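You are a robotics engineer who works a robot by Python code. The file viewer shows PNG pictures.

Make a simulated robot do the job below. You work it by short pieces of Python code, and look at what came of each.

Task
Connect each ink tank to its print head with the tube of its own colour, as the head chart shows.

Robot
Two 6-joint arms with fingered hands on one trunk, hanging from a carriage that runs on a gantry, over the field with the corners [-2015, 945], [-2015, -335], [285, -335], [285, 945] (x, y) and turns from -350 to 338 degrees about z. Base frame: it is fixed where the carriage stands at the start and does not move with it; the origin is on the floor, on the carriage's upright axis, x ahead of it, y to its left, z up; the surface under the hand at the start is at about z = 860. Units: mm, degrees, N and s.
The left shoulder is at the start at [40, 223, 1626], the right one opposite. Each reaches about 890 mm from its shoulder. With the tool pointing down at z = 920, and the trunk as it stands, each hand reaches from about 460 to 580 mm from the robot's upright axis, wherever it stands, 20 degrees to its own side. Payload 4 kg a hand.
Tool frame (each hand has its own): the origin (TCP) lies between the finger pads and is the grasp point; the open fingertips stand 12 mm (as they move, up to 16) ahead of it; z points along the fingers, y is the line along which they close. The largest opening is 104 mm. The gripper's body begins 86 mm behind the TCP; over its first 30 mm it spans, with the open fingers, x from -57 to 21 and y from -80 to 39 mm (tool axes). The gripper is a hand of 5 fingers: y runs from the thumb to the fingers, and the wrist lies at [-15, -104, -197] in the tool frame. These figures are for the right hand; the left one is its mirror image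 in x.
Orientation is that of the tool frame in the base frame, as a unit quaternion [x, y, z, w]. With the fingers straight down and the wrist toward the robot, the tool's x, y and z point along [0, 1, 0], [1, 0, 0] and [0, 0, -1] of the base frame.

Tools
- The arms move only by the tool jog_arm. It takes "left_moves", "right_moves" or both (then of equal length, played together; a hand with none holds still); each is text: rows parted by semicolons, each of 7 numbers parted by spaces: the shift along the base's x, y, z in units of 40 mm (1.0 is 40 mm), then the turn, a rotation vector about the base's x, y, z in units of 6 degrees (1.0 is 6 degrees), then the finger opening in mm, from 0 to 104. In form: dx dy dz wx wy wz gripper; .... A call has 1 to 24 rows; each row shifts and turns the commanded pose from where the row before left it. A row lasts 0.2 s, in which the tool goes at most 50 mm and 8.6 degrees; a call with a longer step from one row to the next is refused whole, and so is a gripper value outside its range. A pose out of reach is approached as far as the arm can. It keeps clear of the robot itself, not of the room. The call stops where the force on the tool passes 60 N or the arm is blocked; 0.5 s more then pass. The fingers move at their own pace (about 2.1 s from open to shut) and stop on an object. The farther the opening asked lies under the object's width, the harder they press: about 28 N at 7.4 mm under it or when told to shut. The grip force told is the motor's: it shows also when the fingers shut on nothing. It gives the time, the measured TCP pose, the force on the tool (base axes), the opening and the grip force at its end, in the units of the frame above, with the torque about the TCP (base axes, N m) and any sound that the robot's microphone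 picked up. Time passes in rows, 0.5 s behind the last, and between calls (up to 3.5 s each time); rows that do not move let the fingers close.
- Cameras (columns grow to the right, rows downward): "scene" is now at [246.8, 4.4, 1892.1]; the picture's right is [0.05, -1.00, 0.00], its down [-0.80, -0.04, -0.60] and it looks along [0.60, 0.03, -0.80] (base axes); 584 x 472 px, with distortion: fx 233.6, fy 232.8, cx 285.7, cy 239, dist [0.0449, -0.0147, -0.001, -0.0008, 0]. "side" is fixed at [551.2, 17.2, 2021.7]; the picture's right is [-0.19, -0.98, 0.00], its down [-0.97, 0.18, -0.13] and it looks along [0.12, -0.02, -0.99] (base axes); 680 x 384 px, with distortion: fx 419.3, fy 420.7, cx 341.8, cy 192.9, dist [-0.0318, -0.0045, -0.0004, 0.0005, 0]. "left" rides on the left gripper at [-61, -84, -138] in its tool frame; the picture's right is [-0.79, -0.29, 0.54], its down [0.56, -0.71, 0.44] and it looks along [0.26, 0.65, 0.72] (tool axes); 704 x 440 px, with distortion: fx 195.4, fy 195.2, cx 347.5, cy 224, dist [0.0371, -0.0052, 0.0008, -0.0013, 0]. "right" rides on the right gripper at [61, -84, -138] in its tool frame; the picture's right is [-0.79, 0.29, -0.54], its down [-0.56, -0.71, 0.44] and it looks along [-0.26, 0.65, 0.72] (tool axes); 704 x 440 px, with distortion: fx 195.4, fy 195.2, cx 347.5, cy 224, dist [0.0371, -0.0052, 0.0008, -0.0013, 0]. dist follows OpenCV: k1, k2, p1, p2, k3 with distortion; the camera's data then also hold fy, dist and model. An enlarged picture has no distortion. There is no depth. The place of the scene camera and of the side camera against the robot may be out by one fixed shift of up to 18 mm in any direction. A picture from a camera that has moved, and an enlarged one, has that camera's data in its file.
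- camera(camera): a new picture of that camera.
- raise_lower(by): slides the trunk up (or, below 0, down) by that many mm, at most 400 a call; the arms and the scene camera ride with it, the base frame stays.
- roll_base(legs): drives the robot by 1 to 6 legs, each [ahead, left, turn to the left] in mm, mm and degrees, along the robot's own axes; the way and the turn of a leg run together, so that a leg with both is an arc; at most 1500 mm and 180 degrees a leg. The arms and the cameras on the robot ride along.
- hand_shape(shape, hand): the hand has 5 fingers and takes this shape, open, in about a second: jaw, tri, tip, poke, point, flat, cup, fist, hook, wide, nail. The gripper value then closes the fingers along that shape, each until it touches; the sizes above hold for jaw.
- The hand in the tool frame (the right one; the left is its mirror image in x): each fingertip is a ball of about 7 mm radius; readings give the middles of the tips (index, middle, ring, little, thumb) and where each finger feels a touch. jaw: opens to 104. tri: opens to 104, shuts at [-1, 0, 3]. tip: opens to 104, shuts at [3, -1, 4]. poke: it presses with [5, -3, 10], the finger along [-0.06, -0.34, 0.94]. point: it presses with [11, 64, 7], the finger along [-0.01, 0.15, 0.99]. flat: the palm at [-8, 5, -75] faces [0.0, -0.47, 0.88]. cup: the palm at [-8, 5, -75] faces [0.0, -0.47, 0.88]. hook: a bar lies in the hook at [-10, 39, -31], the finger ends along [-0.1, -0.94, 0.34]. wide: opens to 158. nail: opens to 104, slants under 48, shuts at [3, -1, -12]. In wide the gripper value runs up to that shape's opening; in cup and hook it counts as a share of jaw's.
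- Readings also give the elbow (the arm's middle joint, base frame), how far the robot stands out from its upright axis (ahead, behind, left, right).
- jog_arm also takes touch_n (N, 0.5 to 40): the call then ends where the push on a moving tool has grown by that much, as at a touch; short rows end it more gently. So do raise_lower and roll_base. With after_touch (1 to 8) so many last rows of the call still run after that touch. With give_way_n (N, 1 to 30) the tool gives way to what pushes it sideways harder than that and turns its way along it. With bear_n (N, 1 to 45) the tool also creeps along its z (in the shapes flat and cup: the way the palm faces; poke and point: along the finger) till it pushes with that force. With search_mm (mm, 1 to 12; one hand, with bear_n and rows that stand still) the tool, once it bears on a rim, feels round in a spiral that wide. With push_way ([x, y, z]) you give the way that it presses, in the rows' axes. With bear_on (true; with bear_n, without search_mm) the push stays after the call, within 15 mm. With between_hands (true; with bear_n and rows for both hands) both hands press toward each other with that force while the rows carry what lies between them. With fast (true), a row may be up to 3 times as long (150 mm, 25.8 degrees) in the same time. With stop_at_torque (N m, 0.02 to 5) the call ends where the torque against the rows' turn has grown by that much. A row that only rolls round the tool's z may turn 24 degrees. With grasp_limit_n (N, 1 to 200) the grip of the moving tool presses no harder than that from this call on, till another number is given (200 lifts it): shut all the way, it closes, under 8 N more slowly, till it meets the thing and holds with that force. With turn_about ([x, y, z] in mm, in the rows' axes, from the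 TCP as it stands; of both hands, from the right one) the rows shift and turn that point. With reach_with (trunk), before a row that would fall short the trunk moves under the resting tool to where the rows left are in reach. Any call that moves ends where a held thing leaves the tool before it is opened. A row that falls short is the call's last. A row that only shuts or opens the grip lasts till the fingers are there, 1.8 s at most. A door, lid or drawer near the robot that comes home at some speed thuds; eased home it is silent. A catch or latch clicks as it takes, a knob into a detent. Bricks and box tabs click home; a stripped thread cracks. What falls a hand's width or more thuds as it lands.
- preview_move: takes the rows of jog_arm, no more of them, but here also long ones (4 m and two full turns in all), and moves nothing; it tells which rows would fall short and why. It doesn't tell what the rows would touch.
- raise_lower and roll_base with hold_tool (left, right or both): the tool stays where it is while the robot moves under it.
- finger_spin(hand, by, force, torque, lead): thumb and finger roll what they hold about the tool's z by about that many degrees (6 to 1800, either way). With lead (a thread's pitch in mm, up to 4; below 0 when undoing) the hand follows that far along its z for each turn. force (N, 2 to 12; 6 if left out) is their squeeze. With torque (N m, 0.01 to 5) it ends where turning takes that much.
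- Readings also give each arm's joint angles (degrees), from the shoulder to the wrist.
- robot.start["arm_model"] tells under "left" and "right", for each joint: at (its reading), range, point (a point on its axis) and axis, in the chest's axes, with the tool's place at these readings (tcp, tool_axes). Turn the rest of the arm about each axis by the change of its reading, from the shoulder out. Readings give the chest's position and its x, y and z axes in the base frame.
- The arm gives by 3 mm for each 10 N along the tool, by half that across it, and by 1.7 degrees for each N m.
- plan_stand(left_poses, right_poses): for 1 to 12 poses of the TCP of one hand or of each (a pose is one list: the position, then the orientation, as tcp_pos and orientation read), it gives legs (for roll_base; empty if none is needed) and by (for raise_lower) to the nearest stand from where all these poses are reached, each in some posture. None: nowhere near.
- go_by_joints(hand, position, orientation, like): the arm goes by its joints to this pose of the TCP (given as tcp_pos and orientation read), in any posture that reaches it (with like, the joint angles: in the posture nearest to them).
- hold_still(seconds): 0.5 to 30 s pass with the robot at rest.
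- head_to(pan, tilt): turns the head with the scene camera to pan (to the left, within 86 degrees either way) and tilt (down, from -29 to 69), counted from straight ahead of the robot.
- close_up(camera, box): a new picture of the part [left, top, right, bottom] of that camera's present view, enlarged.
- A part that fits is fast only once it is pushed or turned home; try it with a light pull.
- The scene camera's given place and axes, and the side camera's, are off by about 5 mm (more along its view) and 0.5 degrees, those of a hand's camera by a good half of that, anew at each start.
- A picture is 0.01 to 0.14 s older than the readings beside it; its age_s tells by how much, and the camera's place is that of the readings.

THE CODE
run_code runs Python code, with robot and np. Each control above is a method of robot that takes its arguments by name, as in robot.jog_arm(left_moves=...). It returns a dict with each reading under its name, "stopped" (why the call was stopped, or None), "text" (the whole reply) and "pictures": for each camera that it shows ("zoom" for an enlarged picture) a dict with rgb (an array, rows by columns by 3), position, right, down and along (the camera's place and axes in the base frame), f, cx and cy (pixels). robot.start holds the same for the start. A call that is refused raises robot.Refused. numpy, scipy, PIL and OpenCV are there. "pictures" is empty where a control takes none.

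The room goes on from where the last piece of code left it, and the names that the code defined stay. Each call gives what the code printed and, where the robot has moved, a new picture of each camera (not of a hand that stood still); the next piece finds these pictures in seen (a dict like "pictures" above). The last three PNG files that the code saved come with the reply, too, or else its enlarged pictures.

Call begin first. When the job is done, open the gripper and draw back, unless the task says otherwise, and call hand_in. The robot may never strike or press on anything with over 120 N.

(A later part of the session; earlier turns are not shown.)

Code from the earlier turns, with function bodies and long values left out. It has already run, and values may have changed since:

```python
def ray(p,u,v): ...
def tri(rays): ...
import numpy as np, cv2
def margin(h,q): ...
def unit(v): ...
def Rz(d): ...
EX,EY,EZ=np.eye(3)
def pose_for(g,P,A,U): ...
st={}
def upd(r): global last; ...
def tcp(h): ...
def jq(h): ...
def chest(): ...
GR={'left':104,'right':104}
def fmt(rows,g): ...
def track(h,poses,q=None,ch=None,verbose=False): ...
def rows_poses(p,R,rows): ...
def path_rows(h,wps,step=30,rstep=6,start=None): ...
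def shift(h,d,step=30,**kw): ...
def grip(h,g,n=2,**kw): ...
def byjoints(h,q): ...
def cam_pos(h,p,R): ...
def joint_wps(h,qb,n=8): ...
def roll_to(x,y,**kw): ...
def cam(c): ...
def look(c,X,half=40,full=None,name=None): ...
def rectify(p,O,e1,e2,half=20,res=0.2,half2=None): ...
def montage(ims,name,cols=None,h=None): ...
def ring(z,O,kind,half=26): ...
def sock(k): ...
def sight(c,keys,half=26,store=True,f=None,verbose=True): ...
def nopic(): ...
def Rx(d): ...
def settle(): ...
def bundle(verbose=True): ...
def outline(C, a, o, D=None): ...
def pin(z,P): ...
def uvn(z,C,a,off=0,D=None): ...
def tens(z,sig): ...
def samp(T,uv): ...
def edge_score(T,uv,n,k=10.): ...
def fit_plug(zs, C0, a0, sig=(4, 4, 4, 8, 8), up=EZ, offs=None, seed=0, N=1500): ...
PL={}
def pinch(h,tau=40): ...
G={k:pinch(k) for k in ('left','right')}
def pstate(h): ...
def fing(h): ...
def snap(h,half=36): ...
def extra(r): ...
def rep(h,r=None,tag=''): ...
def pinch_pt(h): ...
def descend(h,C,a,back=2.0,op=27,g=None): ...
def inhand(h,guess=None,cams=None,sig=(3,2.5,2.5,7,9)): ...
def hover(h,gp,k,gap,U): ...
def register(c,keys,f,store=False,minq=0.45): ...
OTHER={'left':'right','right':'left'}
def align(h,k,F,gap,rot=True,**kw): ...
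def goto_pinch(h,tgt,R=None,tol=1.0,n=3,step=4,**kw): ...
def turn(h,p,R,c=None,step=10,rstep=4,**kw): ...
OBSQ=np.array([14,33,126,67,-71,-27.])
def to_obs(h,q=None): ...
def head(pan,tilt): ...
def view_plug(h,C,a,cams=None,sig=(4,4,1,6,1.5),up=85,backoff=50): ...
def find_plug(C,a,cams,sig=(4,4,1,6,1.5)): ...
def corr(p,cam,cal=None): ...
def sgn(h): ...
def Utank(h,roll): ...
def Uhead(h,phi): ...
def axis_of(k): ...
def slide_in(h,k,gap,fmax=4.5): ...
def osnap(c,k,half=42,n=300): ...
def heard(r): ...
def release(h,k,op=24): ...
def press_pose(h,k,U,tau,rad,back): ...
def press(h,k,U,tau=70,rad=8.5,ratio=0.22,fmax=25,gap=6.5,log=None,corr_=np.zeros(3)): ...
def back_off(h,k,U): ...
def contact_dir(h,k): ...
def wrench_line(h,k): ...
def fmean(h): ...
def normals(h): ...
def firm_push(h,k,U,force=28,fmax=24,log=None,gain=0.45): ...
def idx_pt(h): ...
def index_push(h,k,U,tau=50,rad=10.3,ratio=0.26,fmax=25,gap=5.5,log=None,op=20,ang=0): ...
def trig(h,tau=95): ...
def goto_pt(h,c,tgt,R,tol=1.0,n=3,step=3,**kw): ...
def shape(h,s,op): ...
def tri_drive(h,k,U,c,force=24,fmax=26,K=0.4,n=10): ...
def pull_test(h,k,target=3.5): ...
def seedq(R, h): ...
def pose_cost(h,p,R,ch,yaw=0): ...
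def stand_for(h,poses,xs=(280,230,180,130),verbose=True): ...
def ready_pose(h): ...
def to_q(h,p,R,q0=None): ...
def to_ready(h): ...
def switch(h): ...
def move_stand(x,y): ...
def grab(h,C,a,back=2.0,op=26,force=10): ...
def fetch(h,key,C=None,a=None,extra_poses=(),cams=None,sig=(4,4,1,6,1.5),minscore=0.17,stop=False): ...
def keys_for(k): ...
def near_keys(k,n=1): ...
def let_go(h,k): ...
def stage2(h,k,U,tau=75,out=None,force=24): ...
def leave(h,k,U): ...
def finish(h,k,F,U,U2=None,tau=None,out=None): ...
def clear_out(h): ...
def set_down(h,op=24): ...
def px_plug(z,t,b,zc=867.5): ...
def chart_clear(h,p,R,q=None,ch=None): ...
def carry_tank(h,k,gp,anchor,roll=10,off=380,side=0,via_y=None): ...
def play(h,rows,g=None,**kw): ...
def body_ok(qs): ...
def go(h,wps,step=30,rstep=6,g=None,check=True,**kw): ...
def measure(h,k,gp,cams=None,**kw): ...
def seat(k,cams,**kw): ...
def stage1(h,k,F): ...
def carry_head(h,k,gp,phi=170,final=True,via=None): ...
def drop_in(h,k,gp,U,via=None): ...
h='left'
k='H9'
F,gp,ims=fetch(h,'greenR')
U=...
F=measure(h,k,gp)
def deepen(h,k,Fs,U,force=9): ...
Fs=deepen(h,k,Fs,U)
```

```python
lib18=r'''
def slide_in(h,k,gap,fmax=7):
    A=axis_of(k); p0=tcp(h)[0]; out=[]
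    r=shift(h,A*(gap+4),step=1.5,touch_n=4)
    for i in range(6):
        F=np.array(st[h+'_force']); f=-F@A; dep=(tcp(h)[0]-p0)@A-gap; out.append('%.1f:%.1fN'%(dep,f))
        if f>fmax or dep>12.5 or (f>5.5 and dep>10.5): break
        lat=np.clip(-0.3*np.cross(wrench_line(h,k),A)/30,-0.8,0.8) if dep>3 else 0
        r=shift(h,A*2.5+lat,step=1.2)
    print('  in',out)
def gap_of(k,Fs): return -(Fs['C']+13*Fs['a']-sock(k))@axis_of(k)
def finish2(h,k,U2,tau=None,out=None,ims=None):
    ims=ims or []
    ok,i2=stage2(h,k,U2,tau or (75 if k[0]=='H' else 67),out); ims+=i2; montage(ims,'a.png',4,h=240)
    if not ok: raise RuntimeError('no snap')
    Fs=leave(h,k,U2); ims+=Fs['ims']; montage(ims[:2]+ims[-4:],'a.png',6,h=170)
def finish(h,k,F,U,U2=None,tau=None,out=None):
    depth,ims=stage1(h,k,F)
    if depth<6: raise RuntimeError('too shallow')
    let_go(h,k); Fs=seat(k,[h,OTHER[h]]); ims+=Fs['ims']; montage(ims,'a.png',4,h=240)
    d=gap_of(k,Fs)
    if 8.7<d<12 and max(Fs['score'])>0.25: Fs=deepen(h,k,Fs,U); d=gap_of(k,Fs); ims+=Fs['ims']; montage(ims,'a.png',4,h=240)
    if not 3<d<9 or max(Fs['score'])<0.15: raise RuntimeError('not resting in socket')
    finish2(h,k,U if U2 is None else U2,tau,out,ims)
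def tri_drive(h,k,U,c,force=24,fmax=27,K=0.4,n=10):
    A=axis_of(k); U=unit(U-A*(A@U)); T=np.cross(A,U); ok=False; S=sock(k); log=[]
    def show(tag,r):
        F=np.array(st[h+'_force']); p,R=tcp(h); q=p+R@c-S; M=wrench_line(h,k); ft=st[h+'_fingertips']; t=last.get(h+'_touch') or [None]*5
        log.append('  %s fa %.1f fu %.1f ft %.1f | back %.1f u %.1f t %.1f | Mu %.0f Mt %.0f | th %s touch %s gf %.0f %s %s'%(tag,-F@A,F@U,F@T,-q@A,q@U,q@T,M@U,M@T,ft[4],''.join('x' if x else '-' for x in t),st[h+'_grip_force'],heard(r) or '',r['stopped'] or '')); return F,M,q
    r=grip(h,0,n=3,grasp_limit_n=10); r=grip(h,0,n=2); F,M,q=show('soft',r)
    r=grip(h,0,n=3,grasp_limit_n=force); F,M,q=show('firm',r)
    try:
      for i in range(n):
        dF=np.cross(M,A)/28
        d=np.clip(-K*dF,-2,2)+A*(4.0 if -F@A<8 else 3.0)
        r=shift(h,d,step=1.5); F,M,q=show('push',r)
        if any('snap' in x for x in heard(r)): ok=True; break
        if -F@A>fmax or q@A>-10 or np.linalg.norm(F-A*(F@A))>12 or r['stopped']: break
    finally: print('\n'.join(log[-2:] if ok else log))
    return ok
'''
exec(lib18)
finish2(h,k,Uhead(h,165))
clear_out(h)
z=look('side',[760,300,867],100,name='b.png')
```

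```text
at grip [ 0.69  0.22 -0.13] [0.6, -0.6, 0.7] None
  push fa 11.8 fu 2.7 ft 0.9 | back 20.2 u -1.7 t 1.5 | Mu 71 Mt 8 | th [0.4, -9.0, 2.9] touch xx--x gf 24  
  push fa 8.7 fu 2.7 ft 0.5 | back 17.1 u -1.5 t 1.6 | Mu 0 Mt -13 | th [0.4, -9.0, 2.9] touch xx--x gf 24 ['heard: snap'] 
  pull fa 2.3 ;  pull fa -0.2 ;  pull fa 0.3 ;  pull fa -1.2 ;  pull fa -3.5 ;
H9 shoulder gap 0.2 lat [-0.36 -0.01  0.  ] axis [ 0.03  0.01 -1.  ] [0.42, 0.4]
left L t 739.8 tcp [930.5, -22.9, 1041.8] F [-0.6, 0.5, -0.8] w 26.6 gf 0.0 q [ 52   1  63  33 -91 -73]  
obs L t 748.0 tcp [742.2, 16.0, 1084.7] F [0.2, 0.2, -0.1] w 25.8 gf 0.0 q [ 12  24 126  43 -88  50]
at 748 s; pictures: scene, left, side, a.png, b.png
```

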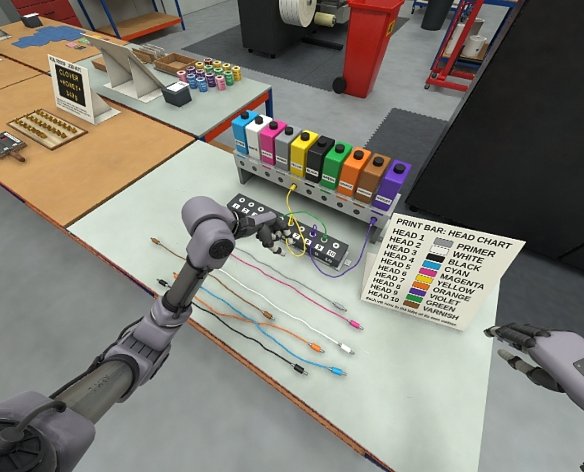

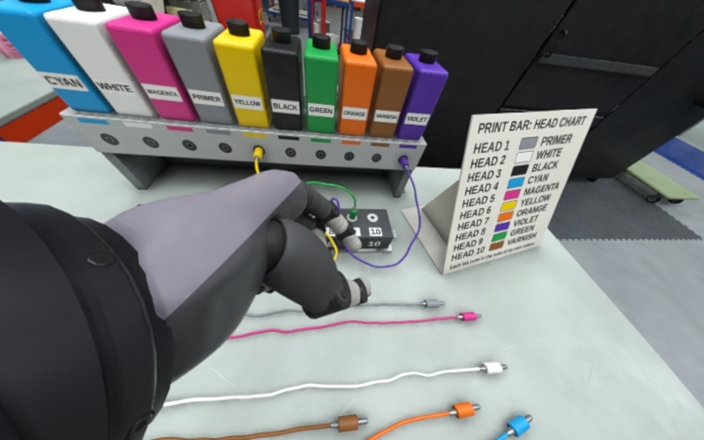

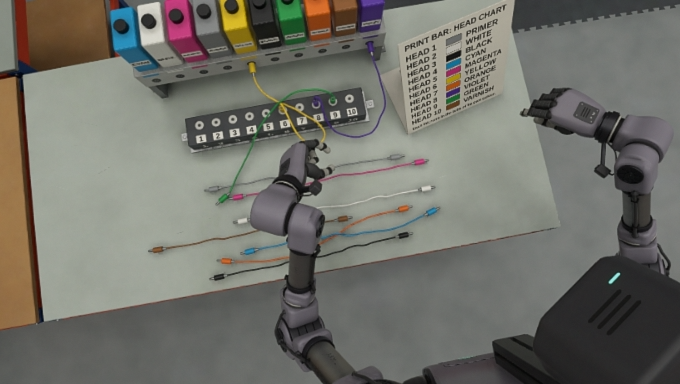

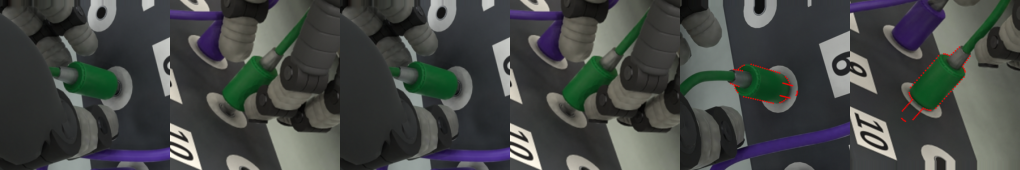

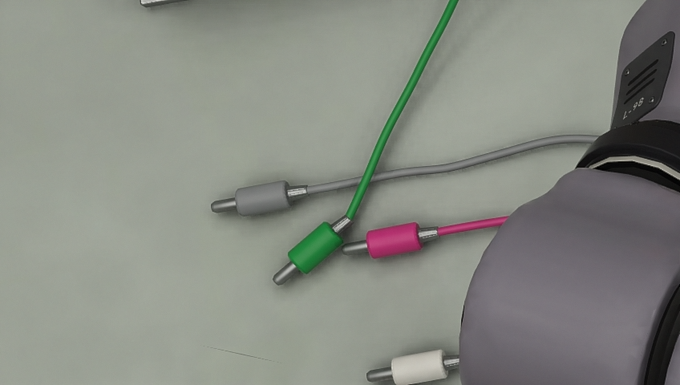

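```python
lib19=r'''
def fetch(h,key,C=None,a=None,extra_poses=(),cams=None,sig=(4,4,1,6,1.5),minscore=0.17,stop=False,op=26,back=2.0,anchor=None):
    if C is None: C,a=PL[key]
    C=np.array([C[0],C[1],867.5]); switch(h); a=unit(a*np.array([1,1,0]))
    x,y=stand_for(h,[pose_for(G[h],C,a,EZ),pose_for(G[h],C-50*a+[0,0,85],a,EZ),pose_for(G[h],C-50*a+[0,0,170],a,EZ)]+list(extra_poses))
    if np.abs(jq(h)-OBSQ).max()<6: to_ready(h)
    move_stand(x,y); GR[h]=op
    go(h,[pose_for(G[h],C-50*a+[0,0,170],a,EZ)],step=40,rstep=8)
    F=view_plug(h,C,a,cams=cams,sig=sig); ims=F['ims']
    if stop or F['score'][0]<minscore or abs(F['C'][2]-867.5)>3.5:
        montage(ims,'a.png'); print('STOPPED after view'); return F,None,ims
    return take(h,F,op,back,ims)
def take(h,F,op=26,back=2.0,ims=None):
    ims=list(ims or F['ims']); C=F['C']; a=unit(F['a']*[1,1,0])
    descend(h,C,a,back=back,op=op); ims.append(snap(h))
    if pinch_pt(h)[2]-C[2]>5.2:
        montage(ims,'a.png'); print('STOPPED: fingers stand too high'); return F,None,ims
    grip(h,0,n=3,grasp_limit_n=10); grip(h,0,n=3); shift(h,[0,0,20],step=5); fing(h)
    shift(h,-25*a+[0,0,55],step=15); F2=inhand(h); ims+=F2['ims']
    montage(ims,'a.png',5,h=200)
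    if F2['score'][0]<0.15: print('STOPPED: poor view in hand'); return F2,None,ims
    return F,F2['g'],ims
'''
exec(lib19)
PL['greenL']=px_plug(z,(275,283),(350,219)); print(PL['greenL'])
h='right'; k='T7'
F,gp,ims=fetch(h,'greenL',op=22,back=0)
```

```text
(array([732.26, 317.68, 867.5 ]), array([-0.52,  0.86,  0.  ]))
obs L t 751.5 tcp [755.0, 11.9, 1123.1] F [-0.1, 0.2, -0.3] w 25.8 gf 0.0 q [ 14  33 126  67 -71 -27]  
stand 1.1 280 435 [[5, 2, 100, 44, -82, -1], [11, 11, 107, 52, -90, 9], [16, 14, 116, 55, -98, 21]]
obs R t 756.9 tcp [742.4, -451.8, 1085.8] F [0.3, -0.2, 0.0] w 26.3 gf 0.0 q [ 13  22 125  42 -89  50]  
rolled [282.2, 441.9, 1349.1] [279.8, 443.2, -0.7] None []
plug [731.65 317.81 867.14] dir 121.3 pitch 0.6 score [0.55, 0.47] off [-0.58 -0.85]
down R t 767.4 tcp [733.2, 310.7, 869.3] F [0.9, 0.6, 0.6] w 22.4 gf 0.0 q [  5   3 100  45 -82  -1] touch row 11 
  pinch-C [-1.06 -2.74  1.88]
  w 22.4 gf 0.0 idx [7.3, 16.9, 4.3] thumb [-0.1, -18.5, 3.1] touch [None, [-5.3, -21.3, 11.3]] []
  w 6.5 gf 4.5 idx [6.4, 9.0, 4.6] thumb [0.4, -14.1, 2.3] touch [[4.6, 5.5, 4.7], [1.4, -9.4, 4.7]] []
inhand dC(a,lat,u) [ 0.57  0.58 -3.33] yaw,pitch [9.86 2.73] score [0.42, 0.44] off [ 0.76 -0.74]
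at 773 s; pictures: scene, right, left, side, a.png
```

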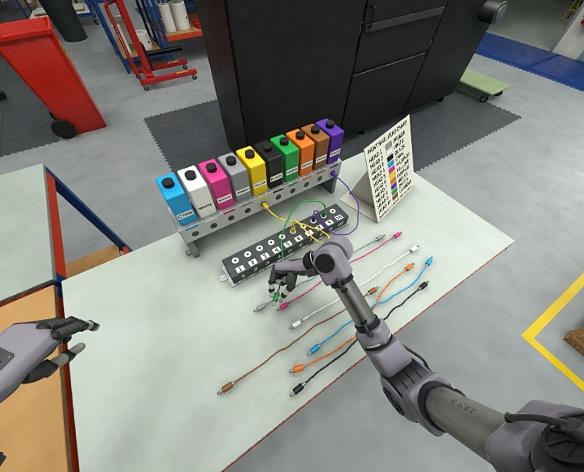

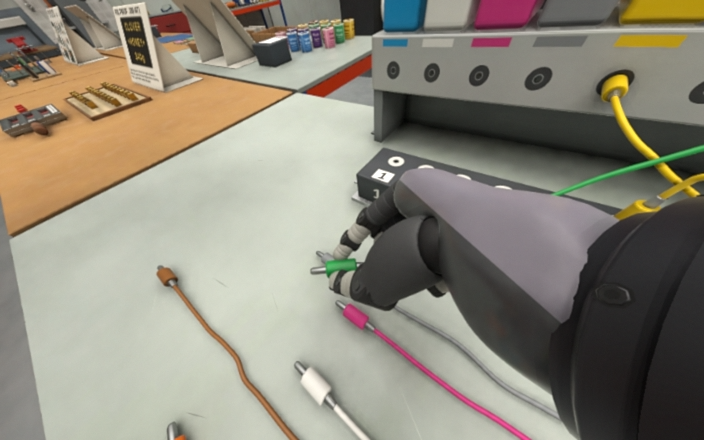

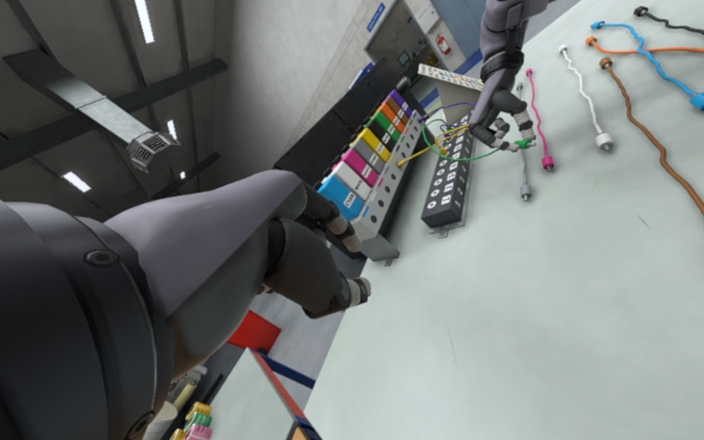

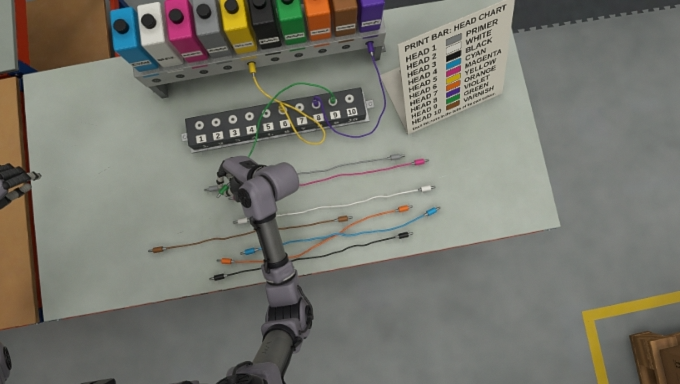

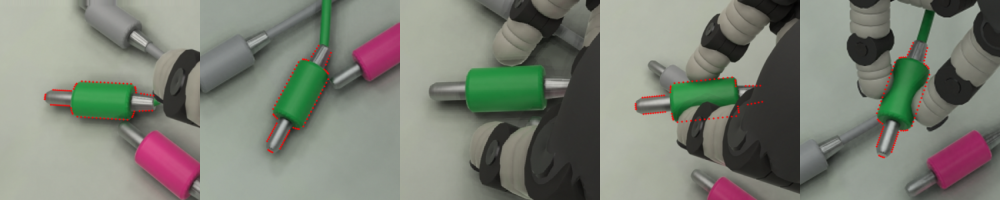

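```python
U=carry_tank(h,k,gp,'H9',roll=10,off=400)
F=measure(h,k,gp,sig=(2.5,2.5,2.5,8,8)); montage(F['ims']+[osnap('left',k,130,340)],'a.png')
```

```text
w 6.5 gf 4.7 idx [6.4, 9.0, 4.6] thumb [0.4, -14.1, 2.3] touch [[4.3, 4.4, 5.0], [1.4, -9.0, 5.3]] []
hover R t 786.6 tcp [1000.1, 42.3, 993.5] F [-0.5, -0.2, 0.7] w 3.9 gf 4.3 q [ 50   2  42 -32 -76 128]  
  w 3.9 gf 4.3 idx [6.5, 8.6, 4.6] thumb [0.5, -14.1, 4.7] touch [[4.0, 3.8, 5.2], [-0.6, -8.4, 6.9]] []
[('right', [-1.7, 0.7, -0.3], ['T7', 'T6', 'T8']), ('left', [2.6, 1.2, 0.7], ['T7', 'T6'])]
meas lat [ 0.    0.19 -3.97] gap 13.5 axis [ 1.   -0.07 -0.04] ang 4.4 score [0.41, 0.41] | inhand [ 1.74  0.54 -6.  ] [5.53 1.35]
at 787 s; pictures: scene, right, side, a.png
```

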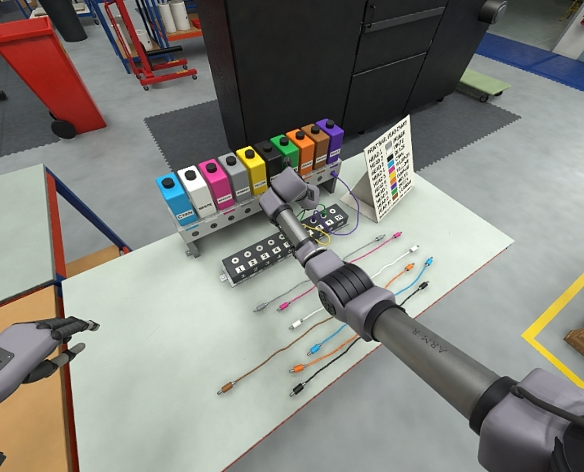

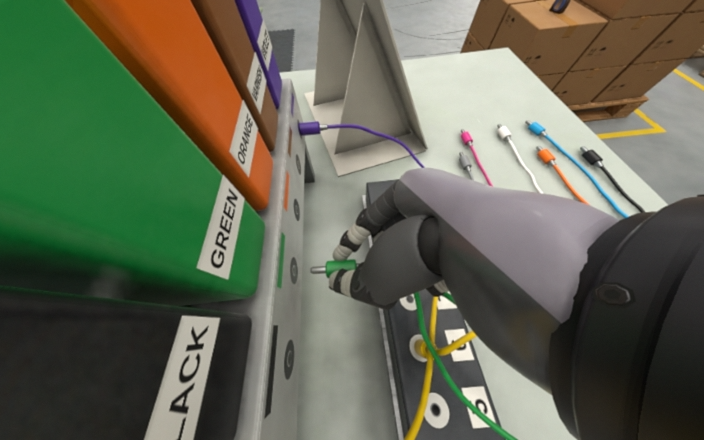

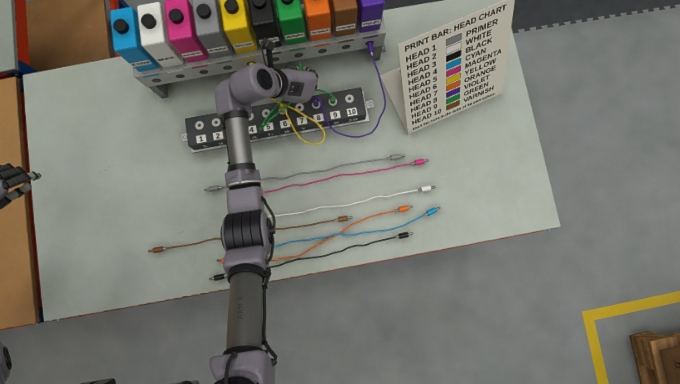

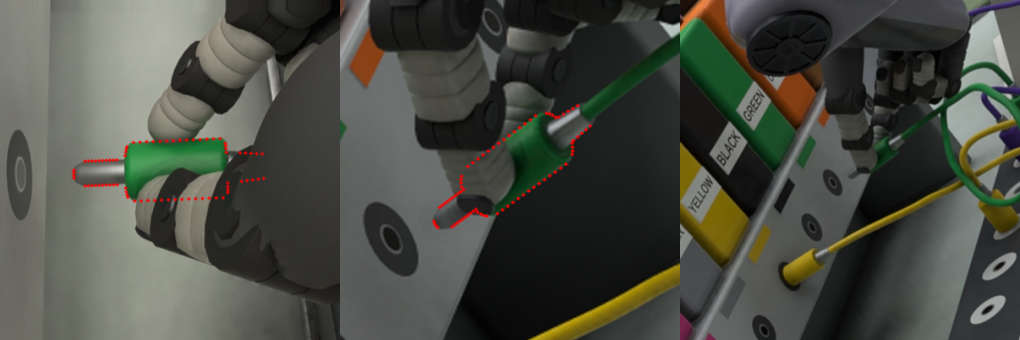

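```python
def clear_out(h):
    P=pinch_pt(h); p,R=tcp(h); cp,cR=chest()
    shift(h,[-30,0,max(0,1110-P[2])],step=20)
    to_ready(h)
finish(h,k,F,U,U2=Utank(h,2),tau=65)
clear_out(h)
look('left',[930,60,950],170,name='b.png'); look('side',[930,60,930],190,name='c.png');
```

```text
[('right', [-1.7, -0.2, -1.2], ['T7', 'T6', 'T8']), ('left', [2.6, 1.2, 0.6], ['T7', 'T6'])]
meas lat [ 0.   -0.63  0.65] gap 4.6 axis [ 1.   -0.01  0.02] ang 1.5 score [0.36, 0.39] | inhand [ 1.21  1.15 -6.77] [5.55 2.8 ]
  cam x 1008
!! R t 790.4 tcp [1017.2, 40.0, 996.4] F [-0.1, 0.2, -0.1] w 0.0 gf 0.1 q [ 52   3  39 -31 -71 127] stopped in row 6 (right hand): the held thing left the tool; the commanded pose is now the measured one 
Traceback (most recent call last):
  File "code83", line 5, in <module>
    finish(h,k,F,U,U2=Utank(h,2),tau=65)
    ~~~~~~^^^^^^^^^^^^^^^^^^^^^^^^^^^^^^
RuntimeError: move cut short
at 791 s; pictures: scene, right, side, 1457_zoom.png, 1458_zoom.png, 1459_zoom.png
```

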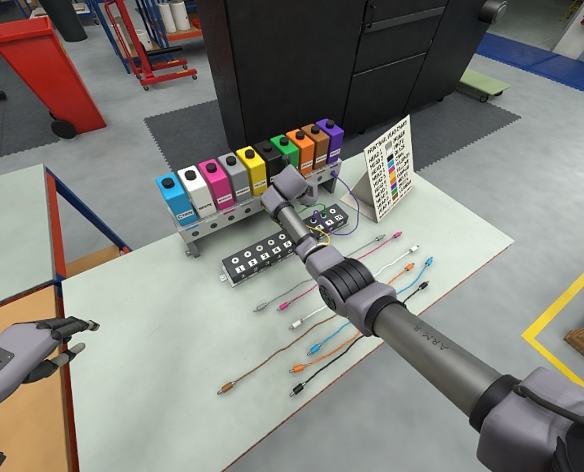

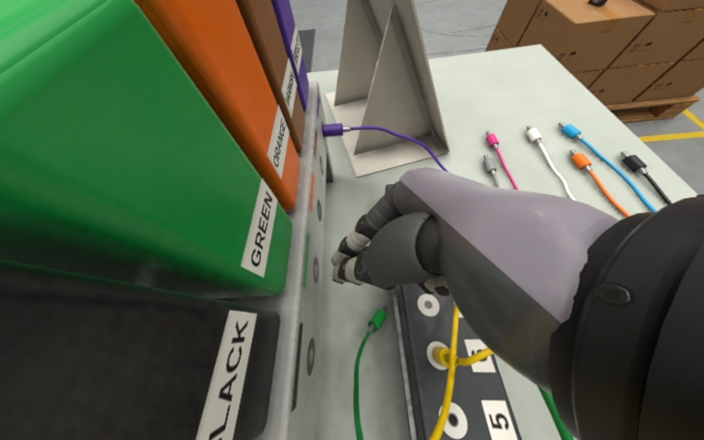

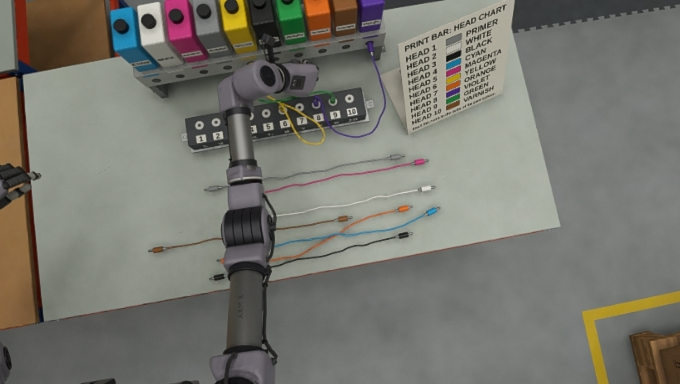

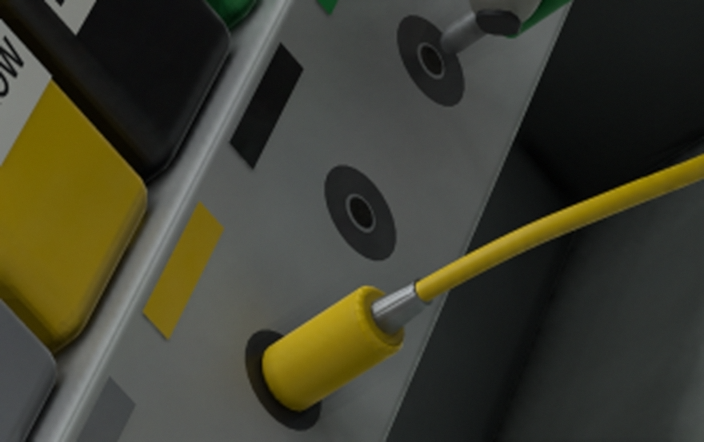

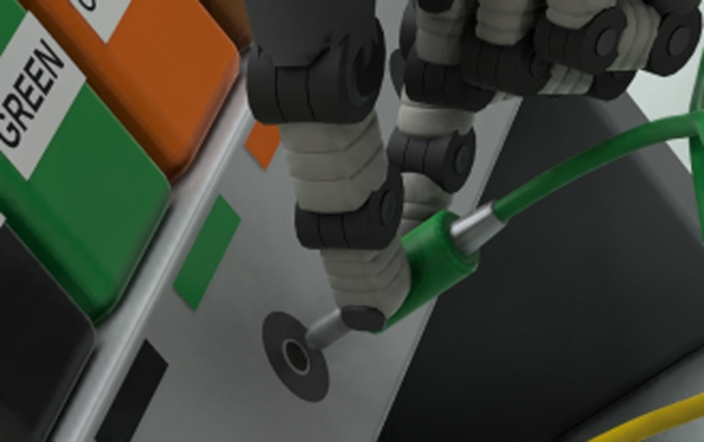

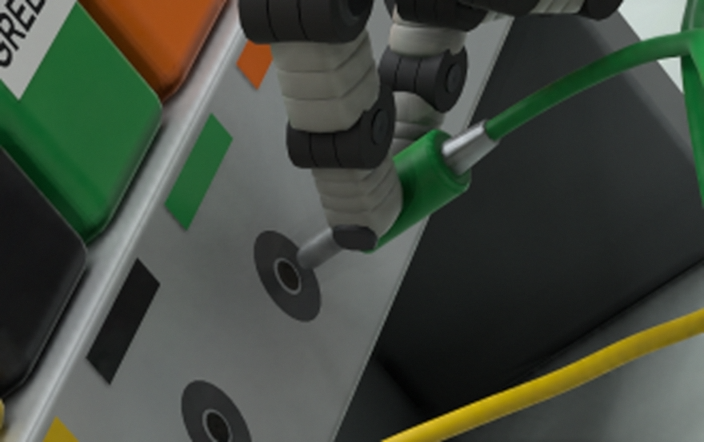

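```python
print(last['text'].split('\n')[-3:], heard(last))
grip(h,26,n=3); shift(h,[-30,0,40],step=10,touch_n=4)
z1=look('right',[985,110,880],120,name='a.png')
shift(h,[-30,0,70],step=20); to_ready(h)
z2=look('left',[950,110,900],150,name='b.png'); z3=look('side',[950,110,900],150,name='c.png');
```

```text
['chest axes: [[1.0, -0.0075, 0.0], [0.0075, 1.0, 0.0], [0.0, 0.0, 1.0]]', 'head pan, tilt: [-31.9, 55.0]', 'stopped in row 6 (right hand): the held thing left the tool; the commanded pose is now the measured one'] []
obs R t 801.8 tcp [792.4, 208.5, 1084.3] F [0.7, -0.1, 0.2] w 27.9 gf 0.1 q [ 14  21 125  42 -89  48]
at 802 s; pictures: scene, right, side, a.png, b.png, c.png
```

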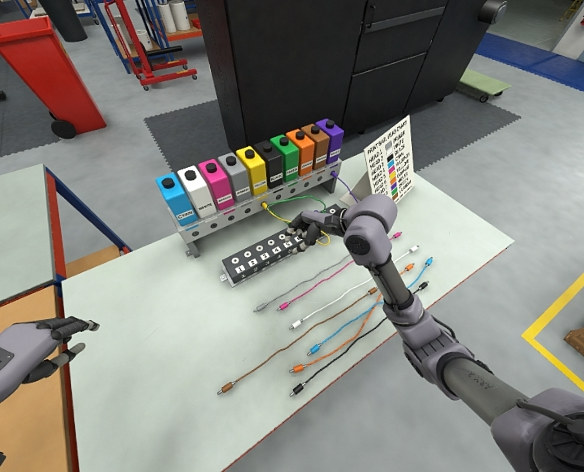

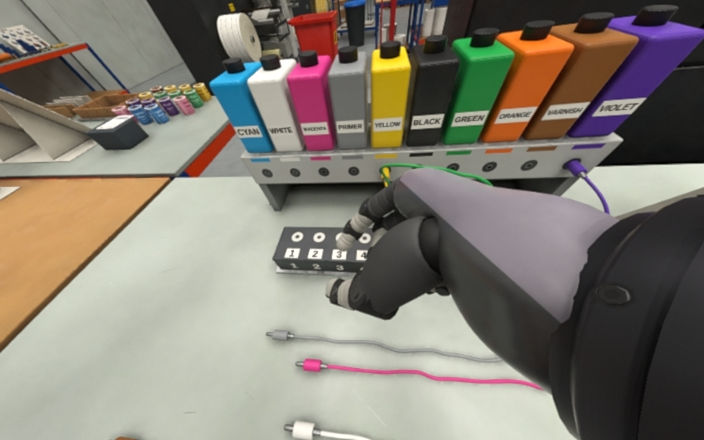

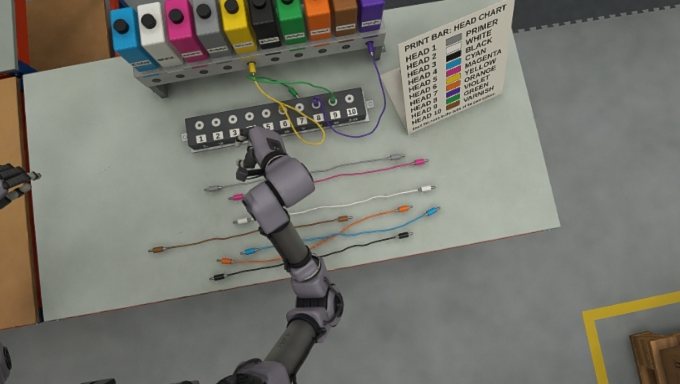

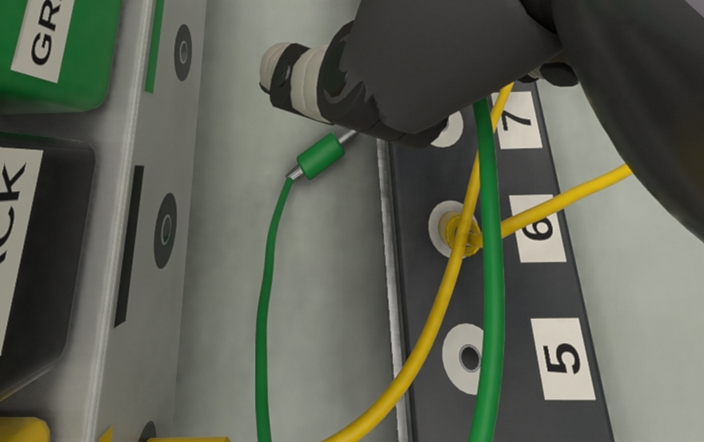

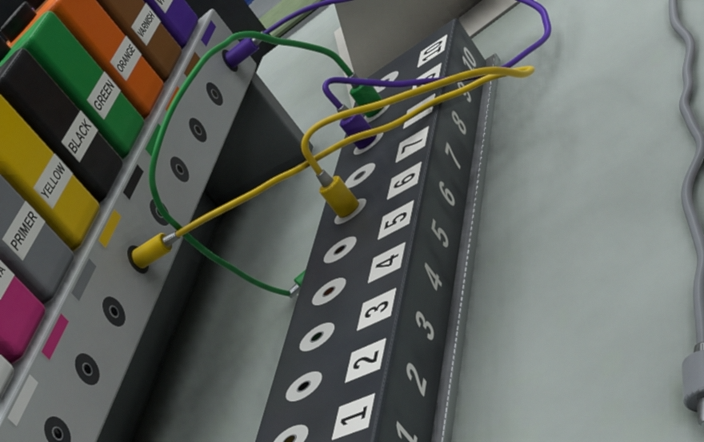

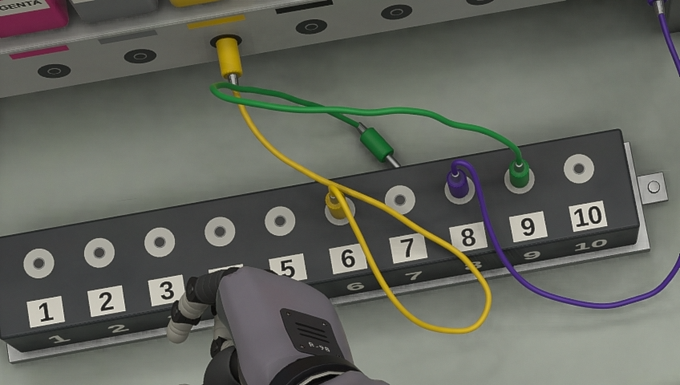

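```python
def poly(pts,n=200):
    pts=np.array(pts,float); s=np.r_[0,np.cumsum(np.linalg.norm(np.diff(pts,axis=0),axis=1))]; t=np.linspace(0,s[-1],n)
    return np.stack([np.interp(t,s,pts[:,i]) for i in (0,1)],1)
def curve3d(za,pa,zb,pb):
    B=poly(pb); rb=[ray(zb,*u) for u in B]; out=[]
    for u in pa:
        ra=ray(za,*u); c=[tri([ra,r_]) for r_ in rb]; e=np.array([x[1][0] for x in c])
        idx=[i for i in range(1,len(e)-1) if e[i]<=e[i-1] and e[i]<e[i+1] and e[i]<2]
        print(u,[(c[i][0].round().tolist(),round(i/len(e),2)) for i in idx])
curve3d(z3,[(515,143),(490,130),(450,121),(400,110),(350,113),(300,110),(250,102),(215,92),(260,91),(310,103),(355,124)],z2,[(352,78),(335,55),(300,44),(265,36),(235,38),(205,62),(180,98),(160,140),(153,180),(165,220),(200,250),(240,275),(288,293)])
print(px_plug(z3,(397,166),(358,125))); nopic()
```

```text
(515, 143) [([937.0, -25.0, 982.0], 0.1)]
(490, 130) [([941.0, -9.0, 1003.0], 0.15)]
(450, 121) [([943.0, 18.0, 1026.0], 0.21)]
(400, 110) [([949.0, 50.0, 1046.0], 0.28)]
(350, 113) [([950.0, 83.0, 1053.0], 0.33), ([1021.0, 93.0, 885.0], 0.95)]
(300, 110) [([957.0, 115.0, 1056.0], 0.4), ([1013.0, 128.0, 924.0], 0.88)]
(250, 102) [([970.0, 147.0, 1051.0], 0.49), ([1006.0, 158.0, 970.0], 0.79)]
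(215, 92) [([989.0, 172.0, 1033.0], 0.61)]
(260, 91) [([979.0, 140.0, 1047.0], 0.51), ([1012.0, 149.0, 972.0], 0.77)]
(310, 103) [([961.0, 108.0, 1054.0], 0.4), ([1018.0, 120.0, 922.0], 0.88)]
(355, 124) [([942.0, 81.0, 1053.0], 0.29), ([1015.0, 92.0, 874.0], 0.98)]
(array([999.17,  78.55, 867.5 ]), array([-0.84, -0.54,  0.  ]))
at 802 s; pictures: n.png
```

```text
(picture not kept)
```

```python
Rn=np.array([[0,1,0],[1,0,0],[0,0,-1.]])
GR[h]=55
go(h,[([900,90,1130],Rn),([953,90,1110],Rn)],step=25); grip(h,55,n=2)
r=go(h,[([953,90,1030],Rn)],step=8,touch_n=3); rep(h); ims=[look('right',[953,90,1045],60)['rgb'],look('left',[953,90,1045],70)['rgb']]
grip(h,0,n=3,grasp_limit_n=6); grip(h,0,n=3); fing(h); ims+=[look('left',[953,90,1045],70)['rgb']]
r=go(h,[([900,110,1060],Rn),([850,140,1070],Rn)],step=5,touch_n=2.5); rep(h)
ims+=[look('left',[930,120,980],170)['rgb']]
montage(ims,'a.png',2,h=300)
```

```text
R t 808.2 tcp [952.7, 88.8, 1030.5] F [0.3, 0.5, -0.2] w 53.7 gf 0.1 q [ 41  10  76  10 -81  -3]  
  w 0.0 gf 6.1 idx [4.8, 1.0, 3.0] thumb [-2.4, -6.3, 3.7] touch None 
 R t 817.8 tcp [885.8, 117.8, 1063.3] F [0.5, -1.9, -0.6] w 0.0 gf 6.0 q [ 32   9  99   9 -94   1] touch row 18
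at 818 s; pictures: scene, right, side, a.png
```

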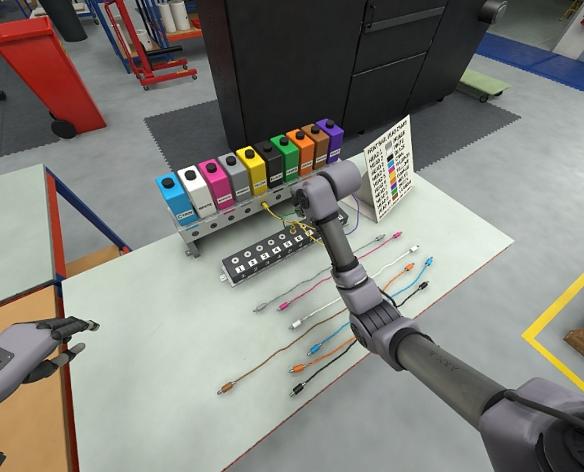

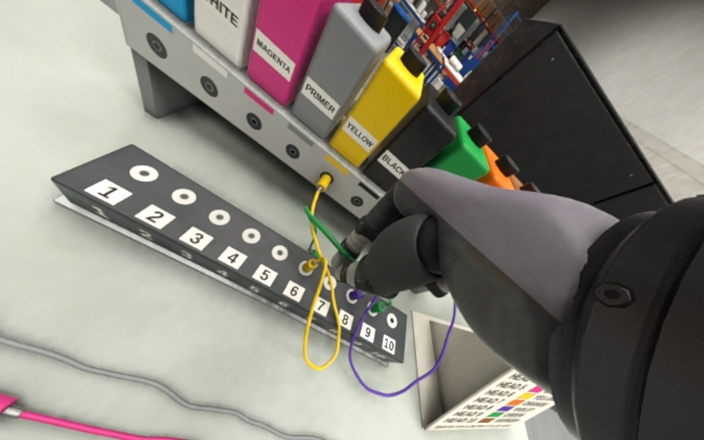

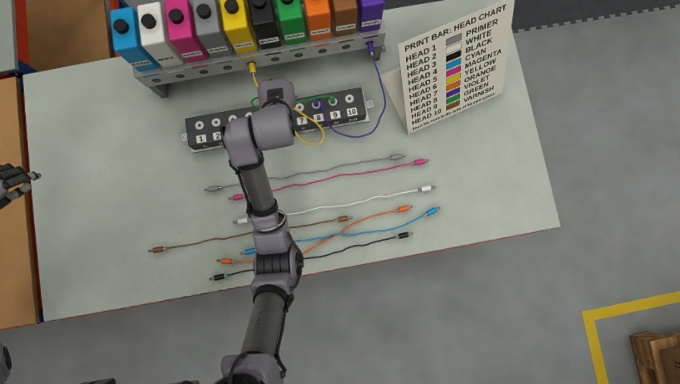

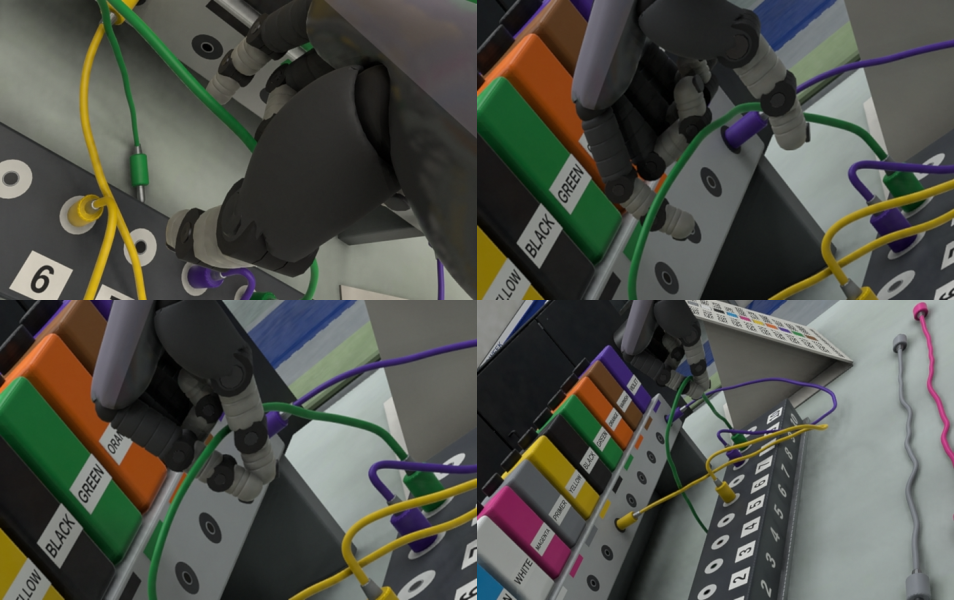

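```python
r=go(h,[([925,95,1050],Rn),([953,90,1030],Rn)],step=6); grip(h,32,n=3)
r=go(h,[([958,120,1026],Rn),([968,148,1022],Rz(-15)@Rn)],step=5,touch_n=2.5); rep(h)
ims=[look('right',[965,150,1030],75)['rgb'],look('left',[965,150,1030],90)['rgb']]
montage(ims,'a.png',2,h=330)
```

```text
R t 825.5 tcp [967.6, 147.7, 1022.3] F [-1.0, -0.2, 0.2] w 32.5 gf 0.0 q [ 42  -1  72 -10 -78  14]
at 826 s; pictures: scene, right, side, a.png
```

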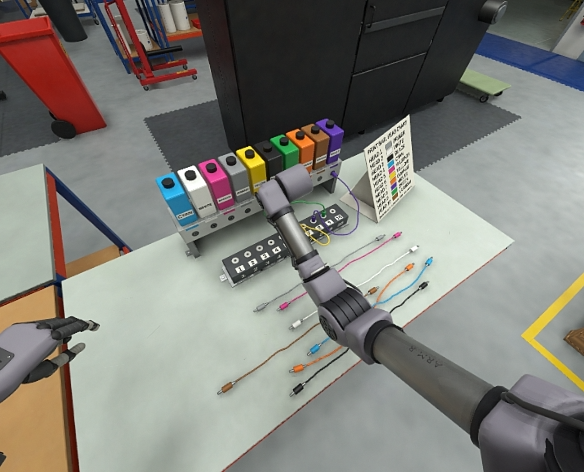

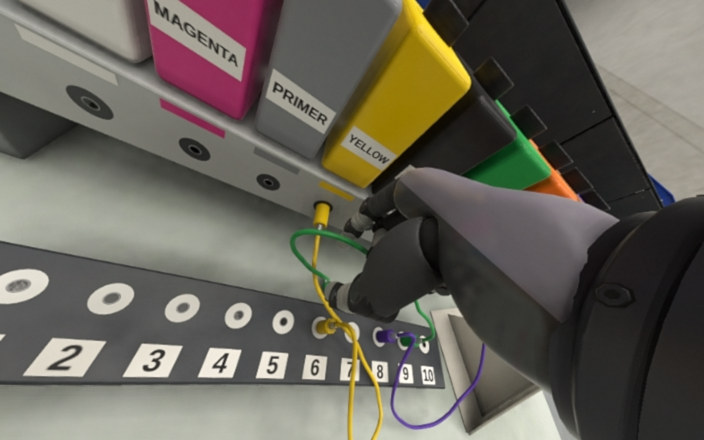

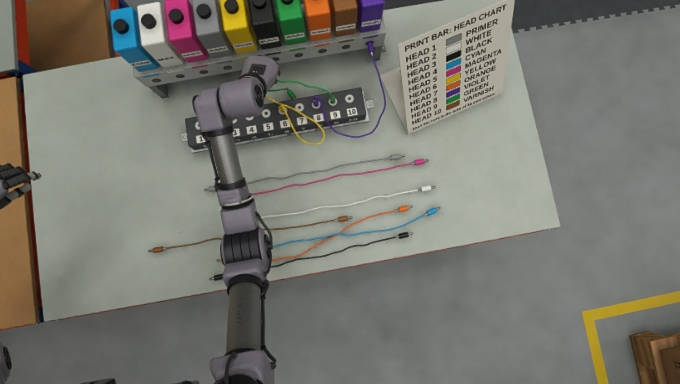

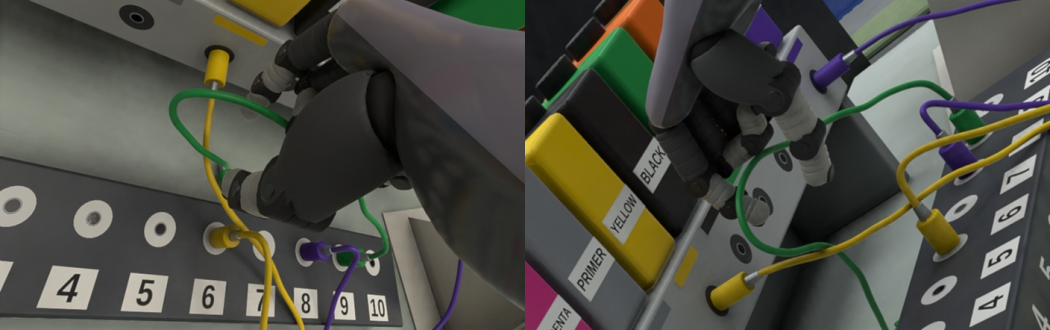

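```python
za=look('right',[975,165,1000],85,name='a.png'); zb=look('left',[975,165,1000],85,name='b.png')
```

```text
at 826 s; pictures: a.png, b.png
```

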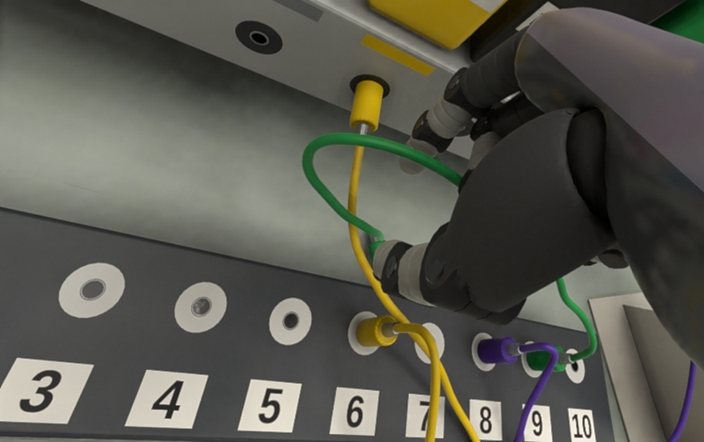

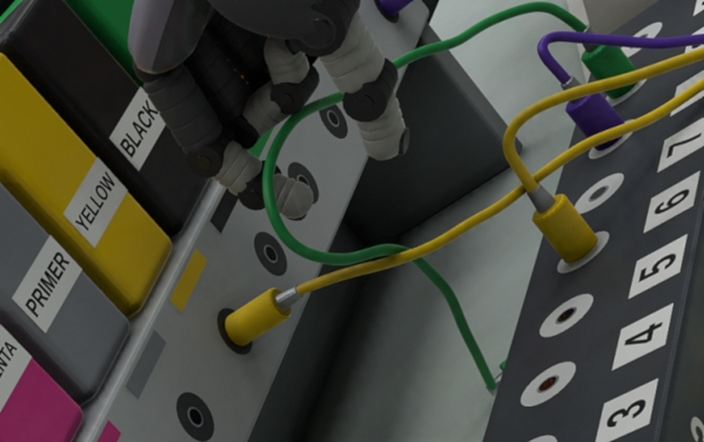

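```python
curve3d(za,[(455,178),(420,157),(380,143),(340,138),(315,145),(307,162),(318,187),(345,213),(378,236)],zb,[(340,97),(305,112),(280,135),(269,165),(270,205),(288,240),(315,256),(350,258),(390,250),(415,260),(445,292),(468,340),(492,388)])
print('yellow'); curve3d(za,[(360,150),(353,190),(355,235),(370,275),(395,310)],zb,[(298,290),(340,275),(385,263),(430,248),(480,218),(530,182),(570,155)]); nopic()
```

```text
(455, 178) [([976.0, 144.0, 1043.0], 0.13), ([1028.0, 82.0, 959.0], 0.52)]
(420, 157) [([980.0, 160.0, 1041.0], 0.2), ([1013.0, 129.0, 990.0], 0.43)]
(380, 143) [([987.0, 172.0, 1029.0], 0.3)]
(340, 138) [([978.0, 190.0, 1035.0], 0.3)]
(315, 145) [([972.0, 199.0, 1038.0], 0.3)]
(307, 162) [([958.0, 204.0, 1052.0], 0.21), ([976.0, 195.0, 1016.0], 0.41)]
(318, 187) [([949.0, 201.0, 1058.0], 0.14), ([974.0, 184.0, 1000.0], 0.49)]
(345, 213) [([945.0, 191.0, 1056.0], 0.1), ([973.0, 165.0, 985.0], 0.57)]
(378, 236) [([943.0, 178.0, 1051.0], 0.04), ([977.0, 132.0, 955.0], 0.69), ([1000.0, 101.0, 891.0], 0.92)]
yellow
(360, 150) [([1006.0, 164.0, 989.0], 0.01)]
(353, 190) [([986.0, 162.0, 982.0], 0.17)]
(355, 235) [([969.0, 152.0, 971.0], 0.36)]
(370, 275) [([954.0, 137.0, 962.0], 0.55)]
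(395, 310) [([941.0, 116.0, 955.0], 0.73)]
at 826 s; pictures: n.png
```

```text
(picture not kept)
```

```python
roll_to(280,600,hold_tool=h); rep(h)
R45=Rx(-45)@Rn; print(R45.round(2))
r=go(h,[([974,163,1022],Rx(-20)@Rz(-8)@Rn),([977,178,1018],R45)],step=4,rstep=3,touch_n=2.5); rep(h)
ims=[look('right',[977,185,1020],60)['rgb']]
grip(h,0,n=3,grasp_limit_n=6); grip(h,0,n=3); fing(h); ims+=[look('right',[977,185,1020],60)['rgb']]
r=go(h,[([965,165,1080],R45),([940,130,1140],Rx(-25)@Rn)],step=5,touch_n=2.5); rep(h)
ims+=[look('left',[950,110,1020],190)['rgb'],look('scene',[950,110,1020],190)['rgb']]
montage(ims,'a.png',2,h=300)
```

```text
rolled [279.7, 600.3, 1348.6] [277.4, 600.9, -0.4] None []
 R t 829.5 tcp [969.0, 149.6, 1020.9] F [0.4, 0.3, 0.4] w 32.5 gf 0.0 q [ 47  17  61   8 -72   6]  
[[ 0.    1.    0.  ]
 [ 0.71  0.   -0.71]
 [-0.71  0.   -0.71]]
 R t 833.5 tcp [977.0, 176.0, 1020.4] F [0.7, 0.5, -0.2] w 32.5 gf 0.1 q [ 42   2  57 -39 -59  -9]  
  w 0.1 gf 6.0 idx [6.4, 2.0, 3.8] thumb [-2.2, -0.3, 3.0] touch None 
 R t 845.4 tcp [939.7, 131.0, 1140.1] F [-0.8, -1.2, 0.7] w 0.1 gf 6.4 q [ 48  15  78  -4 -86 -18]
at 847 s; pictures: scene, right, left, side, a.png
```

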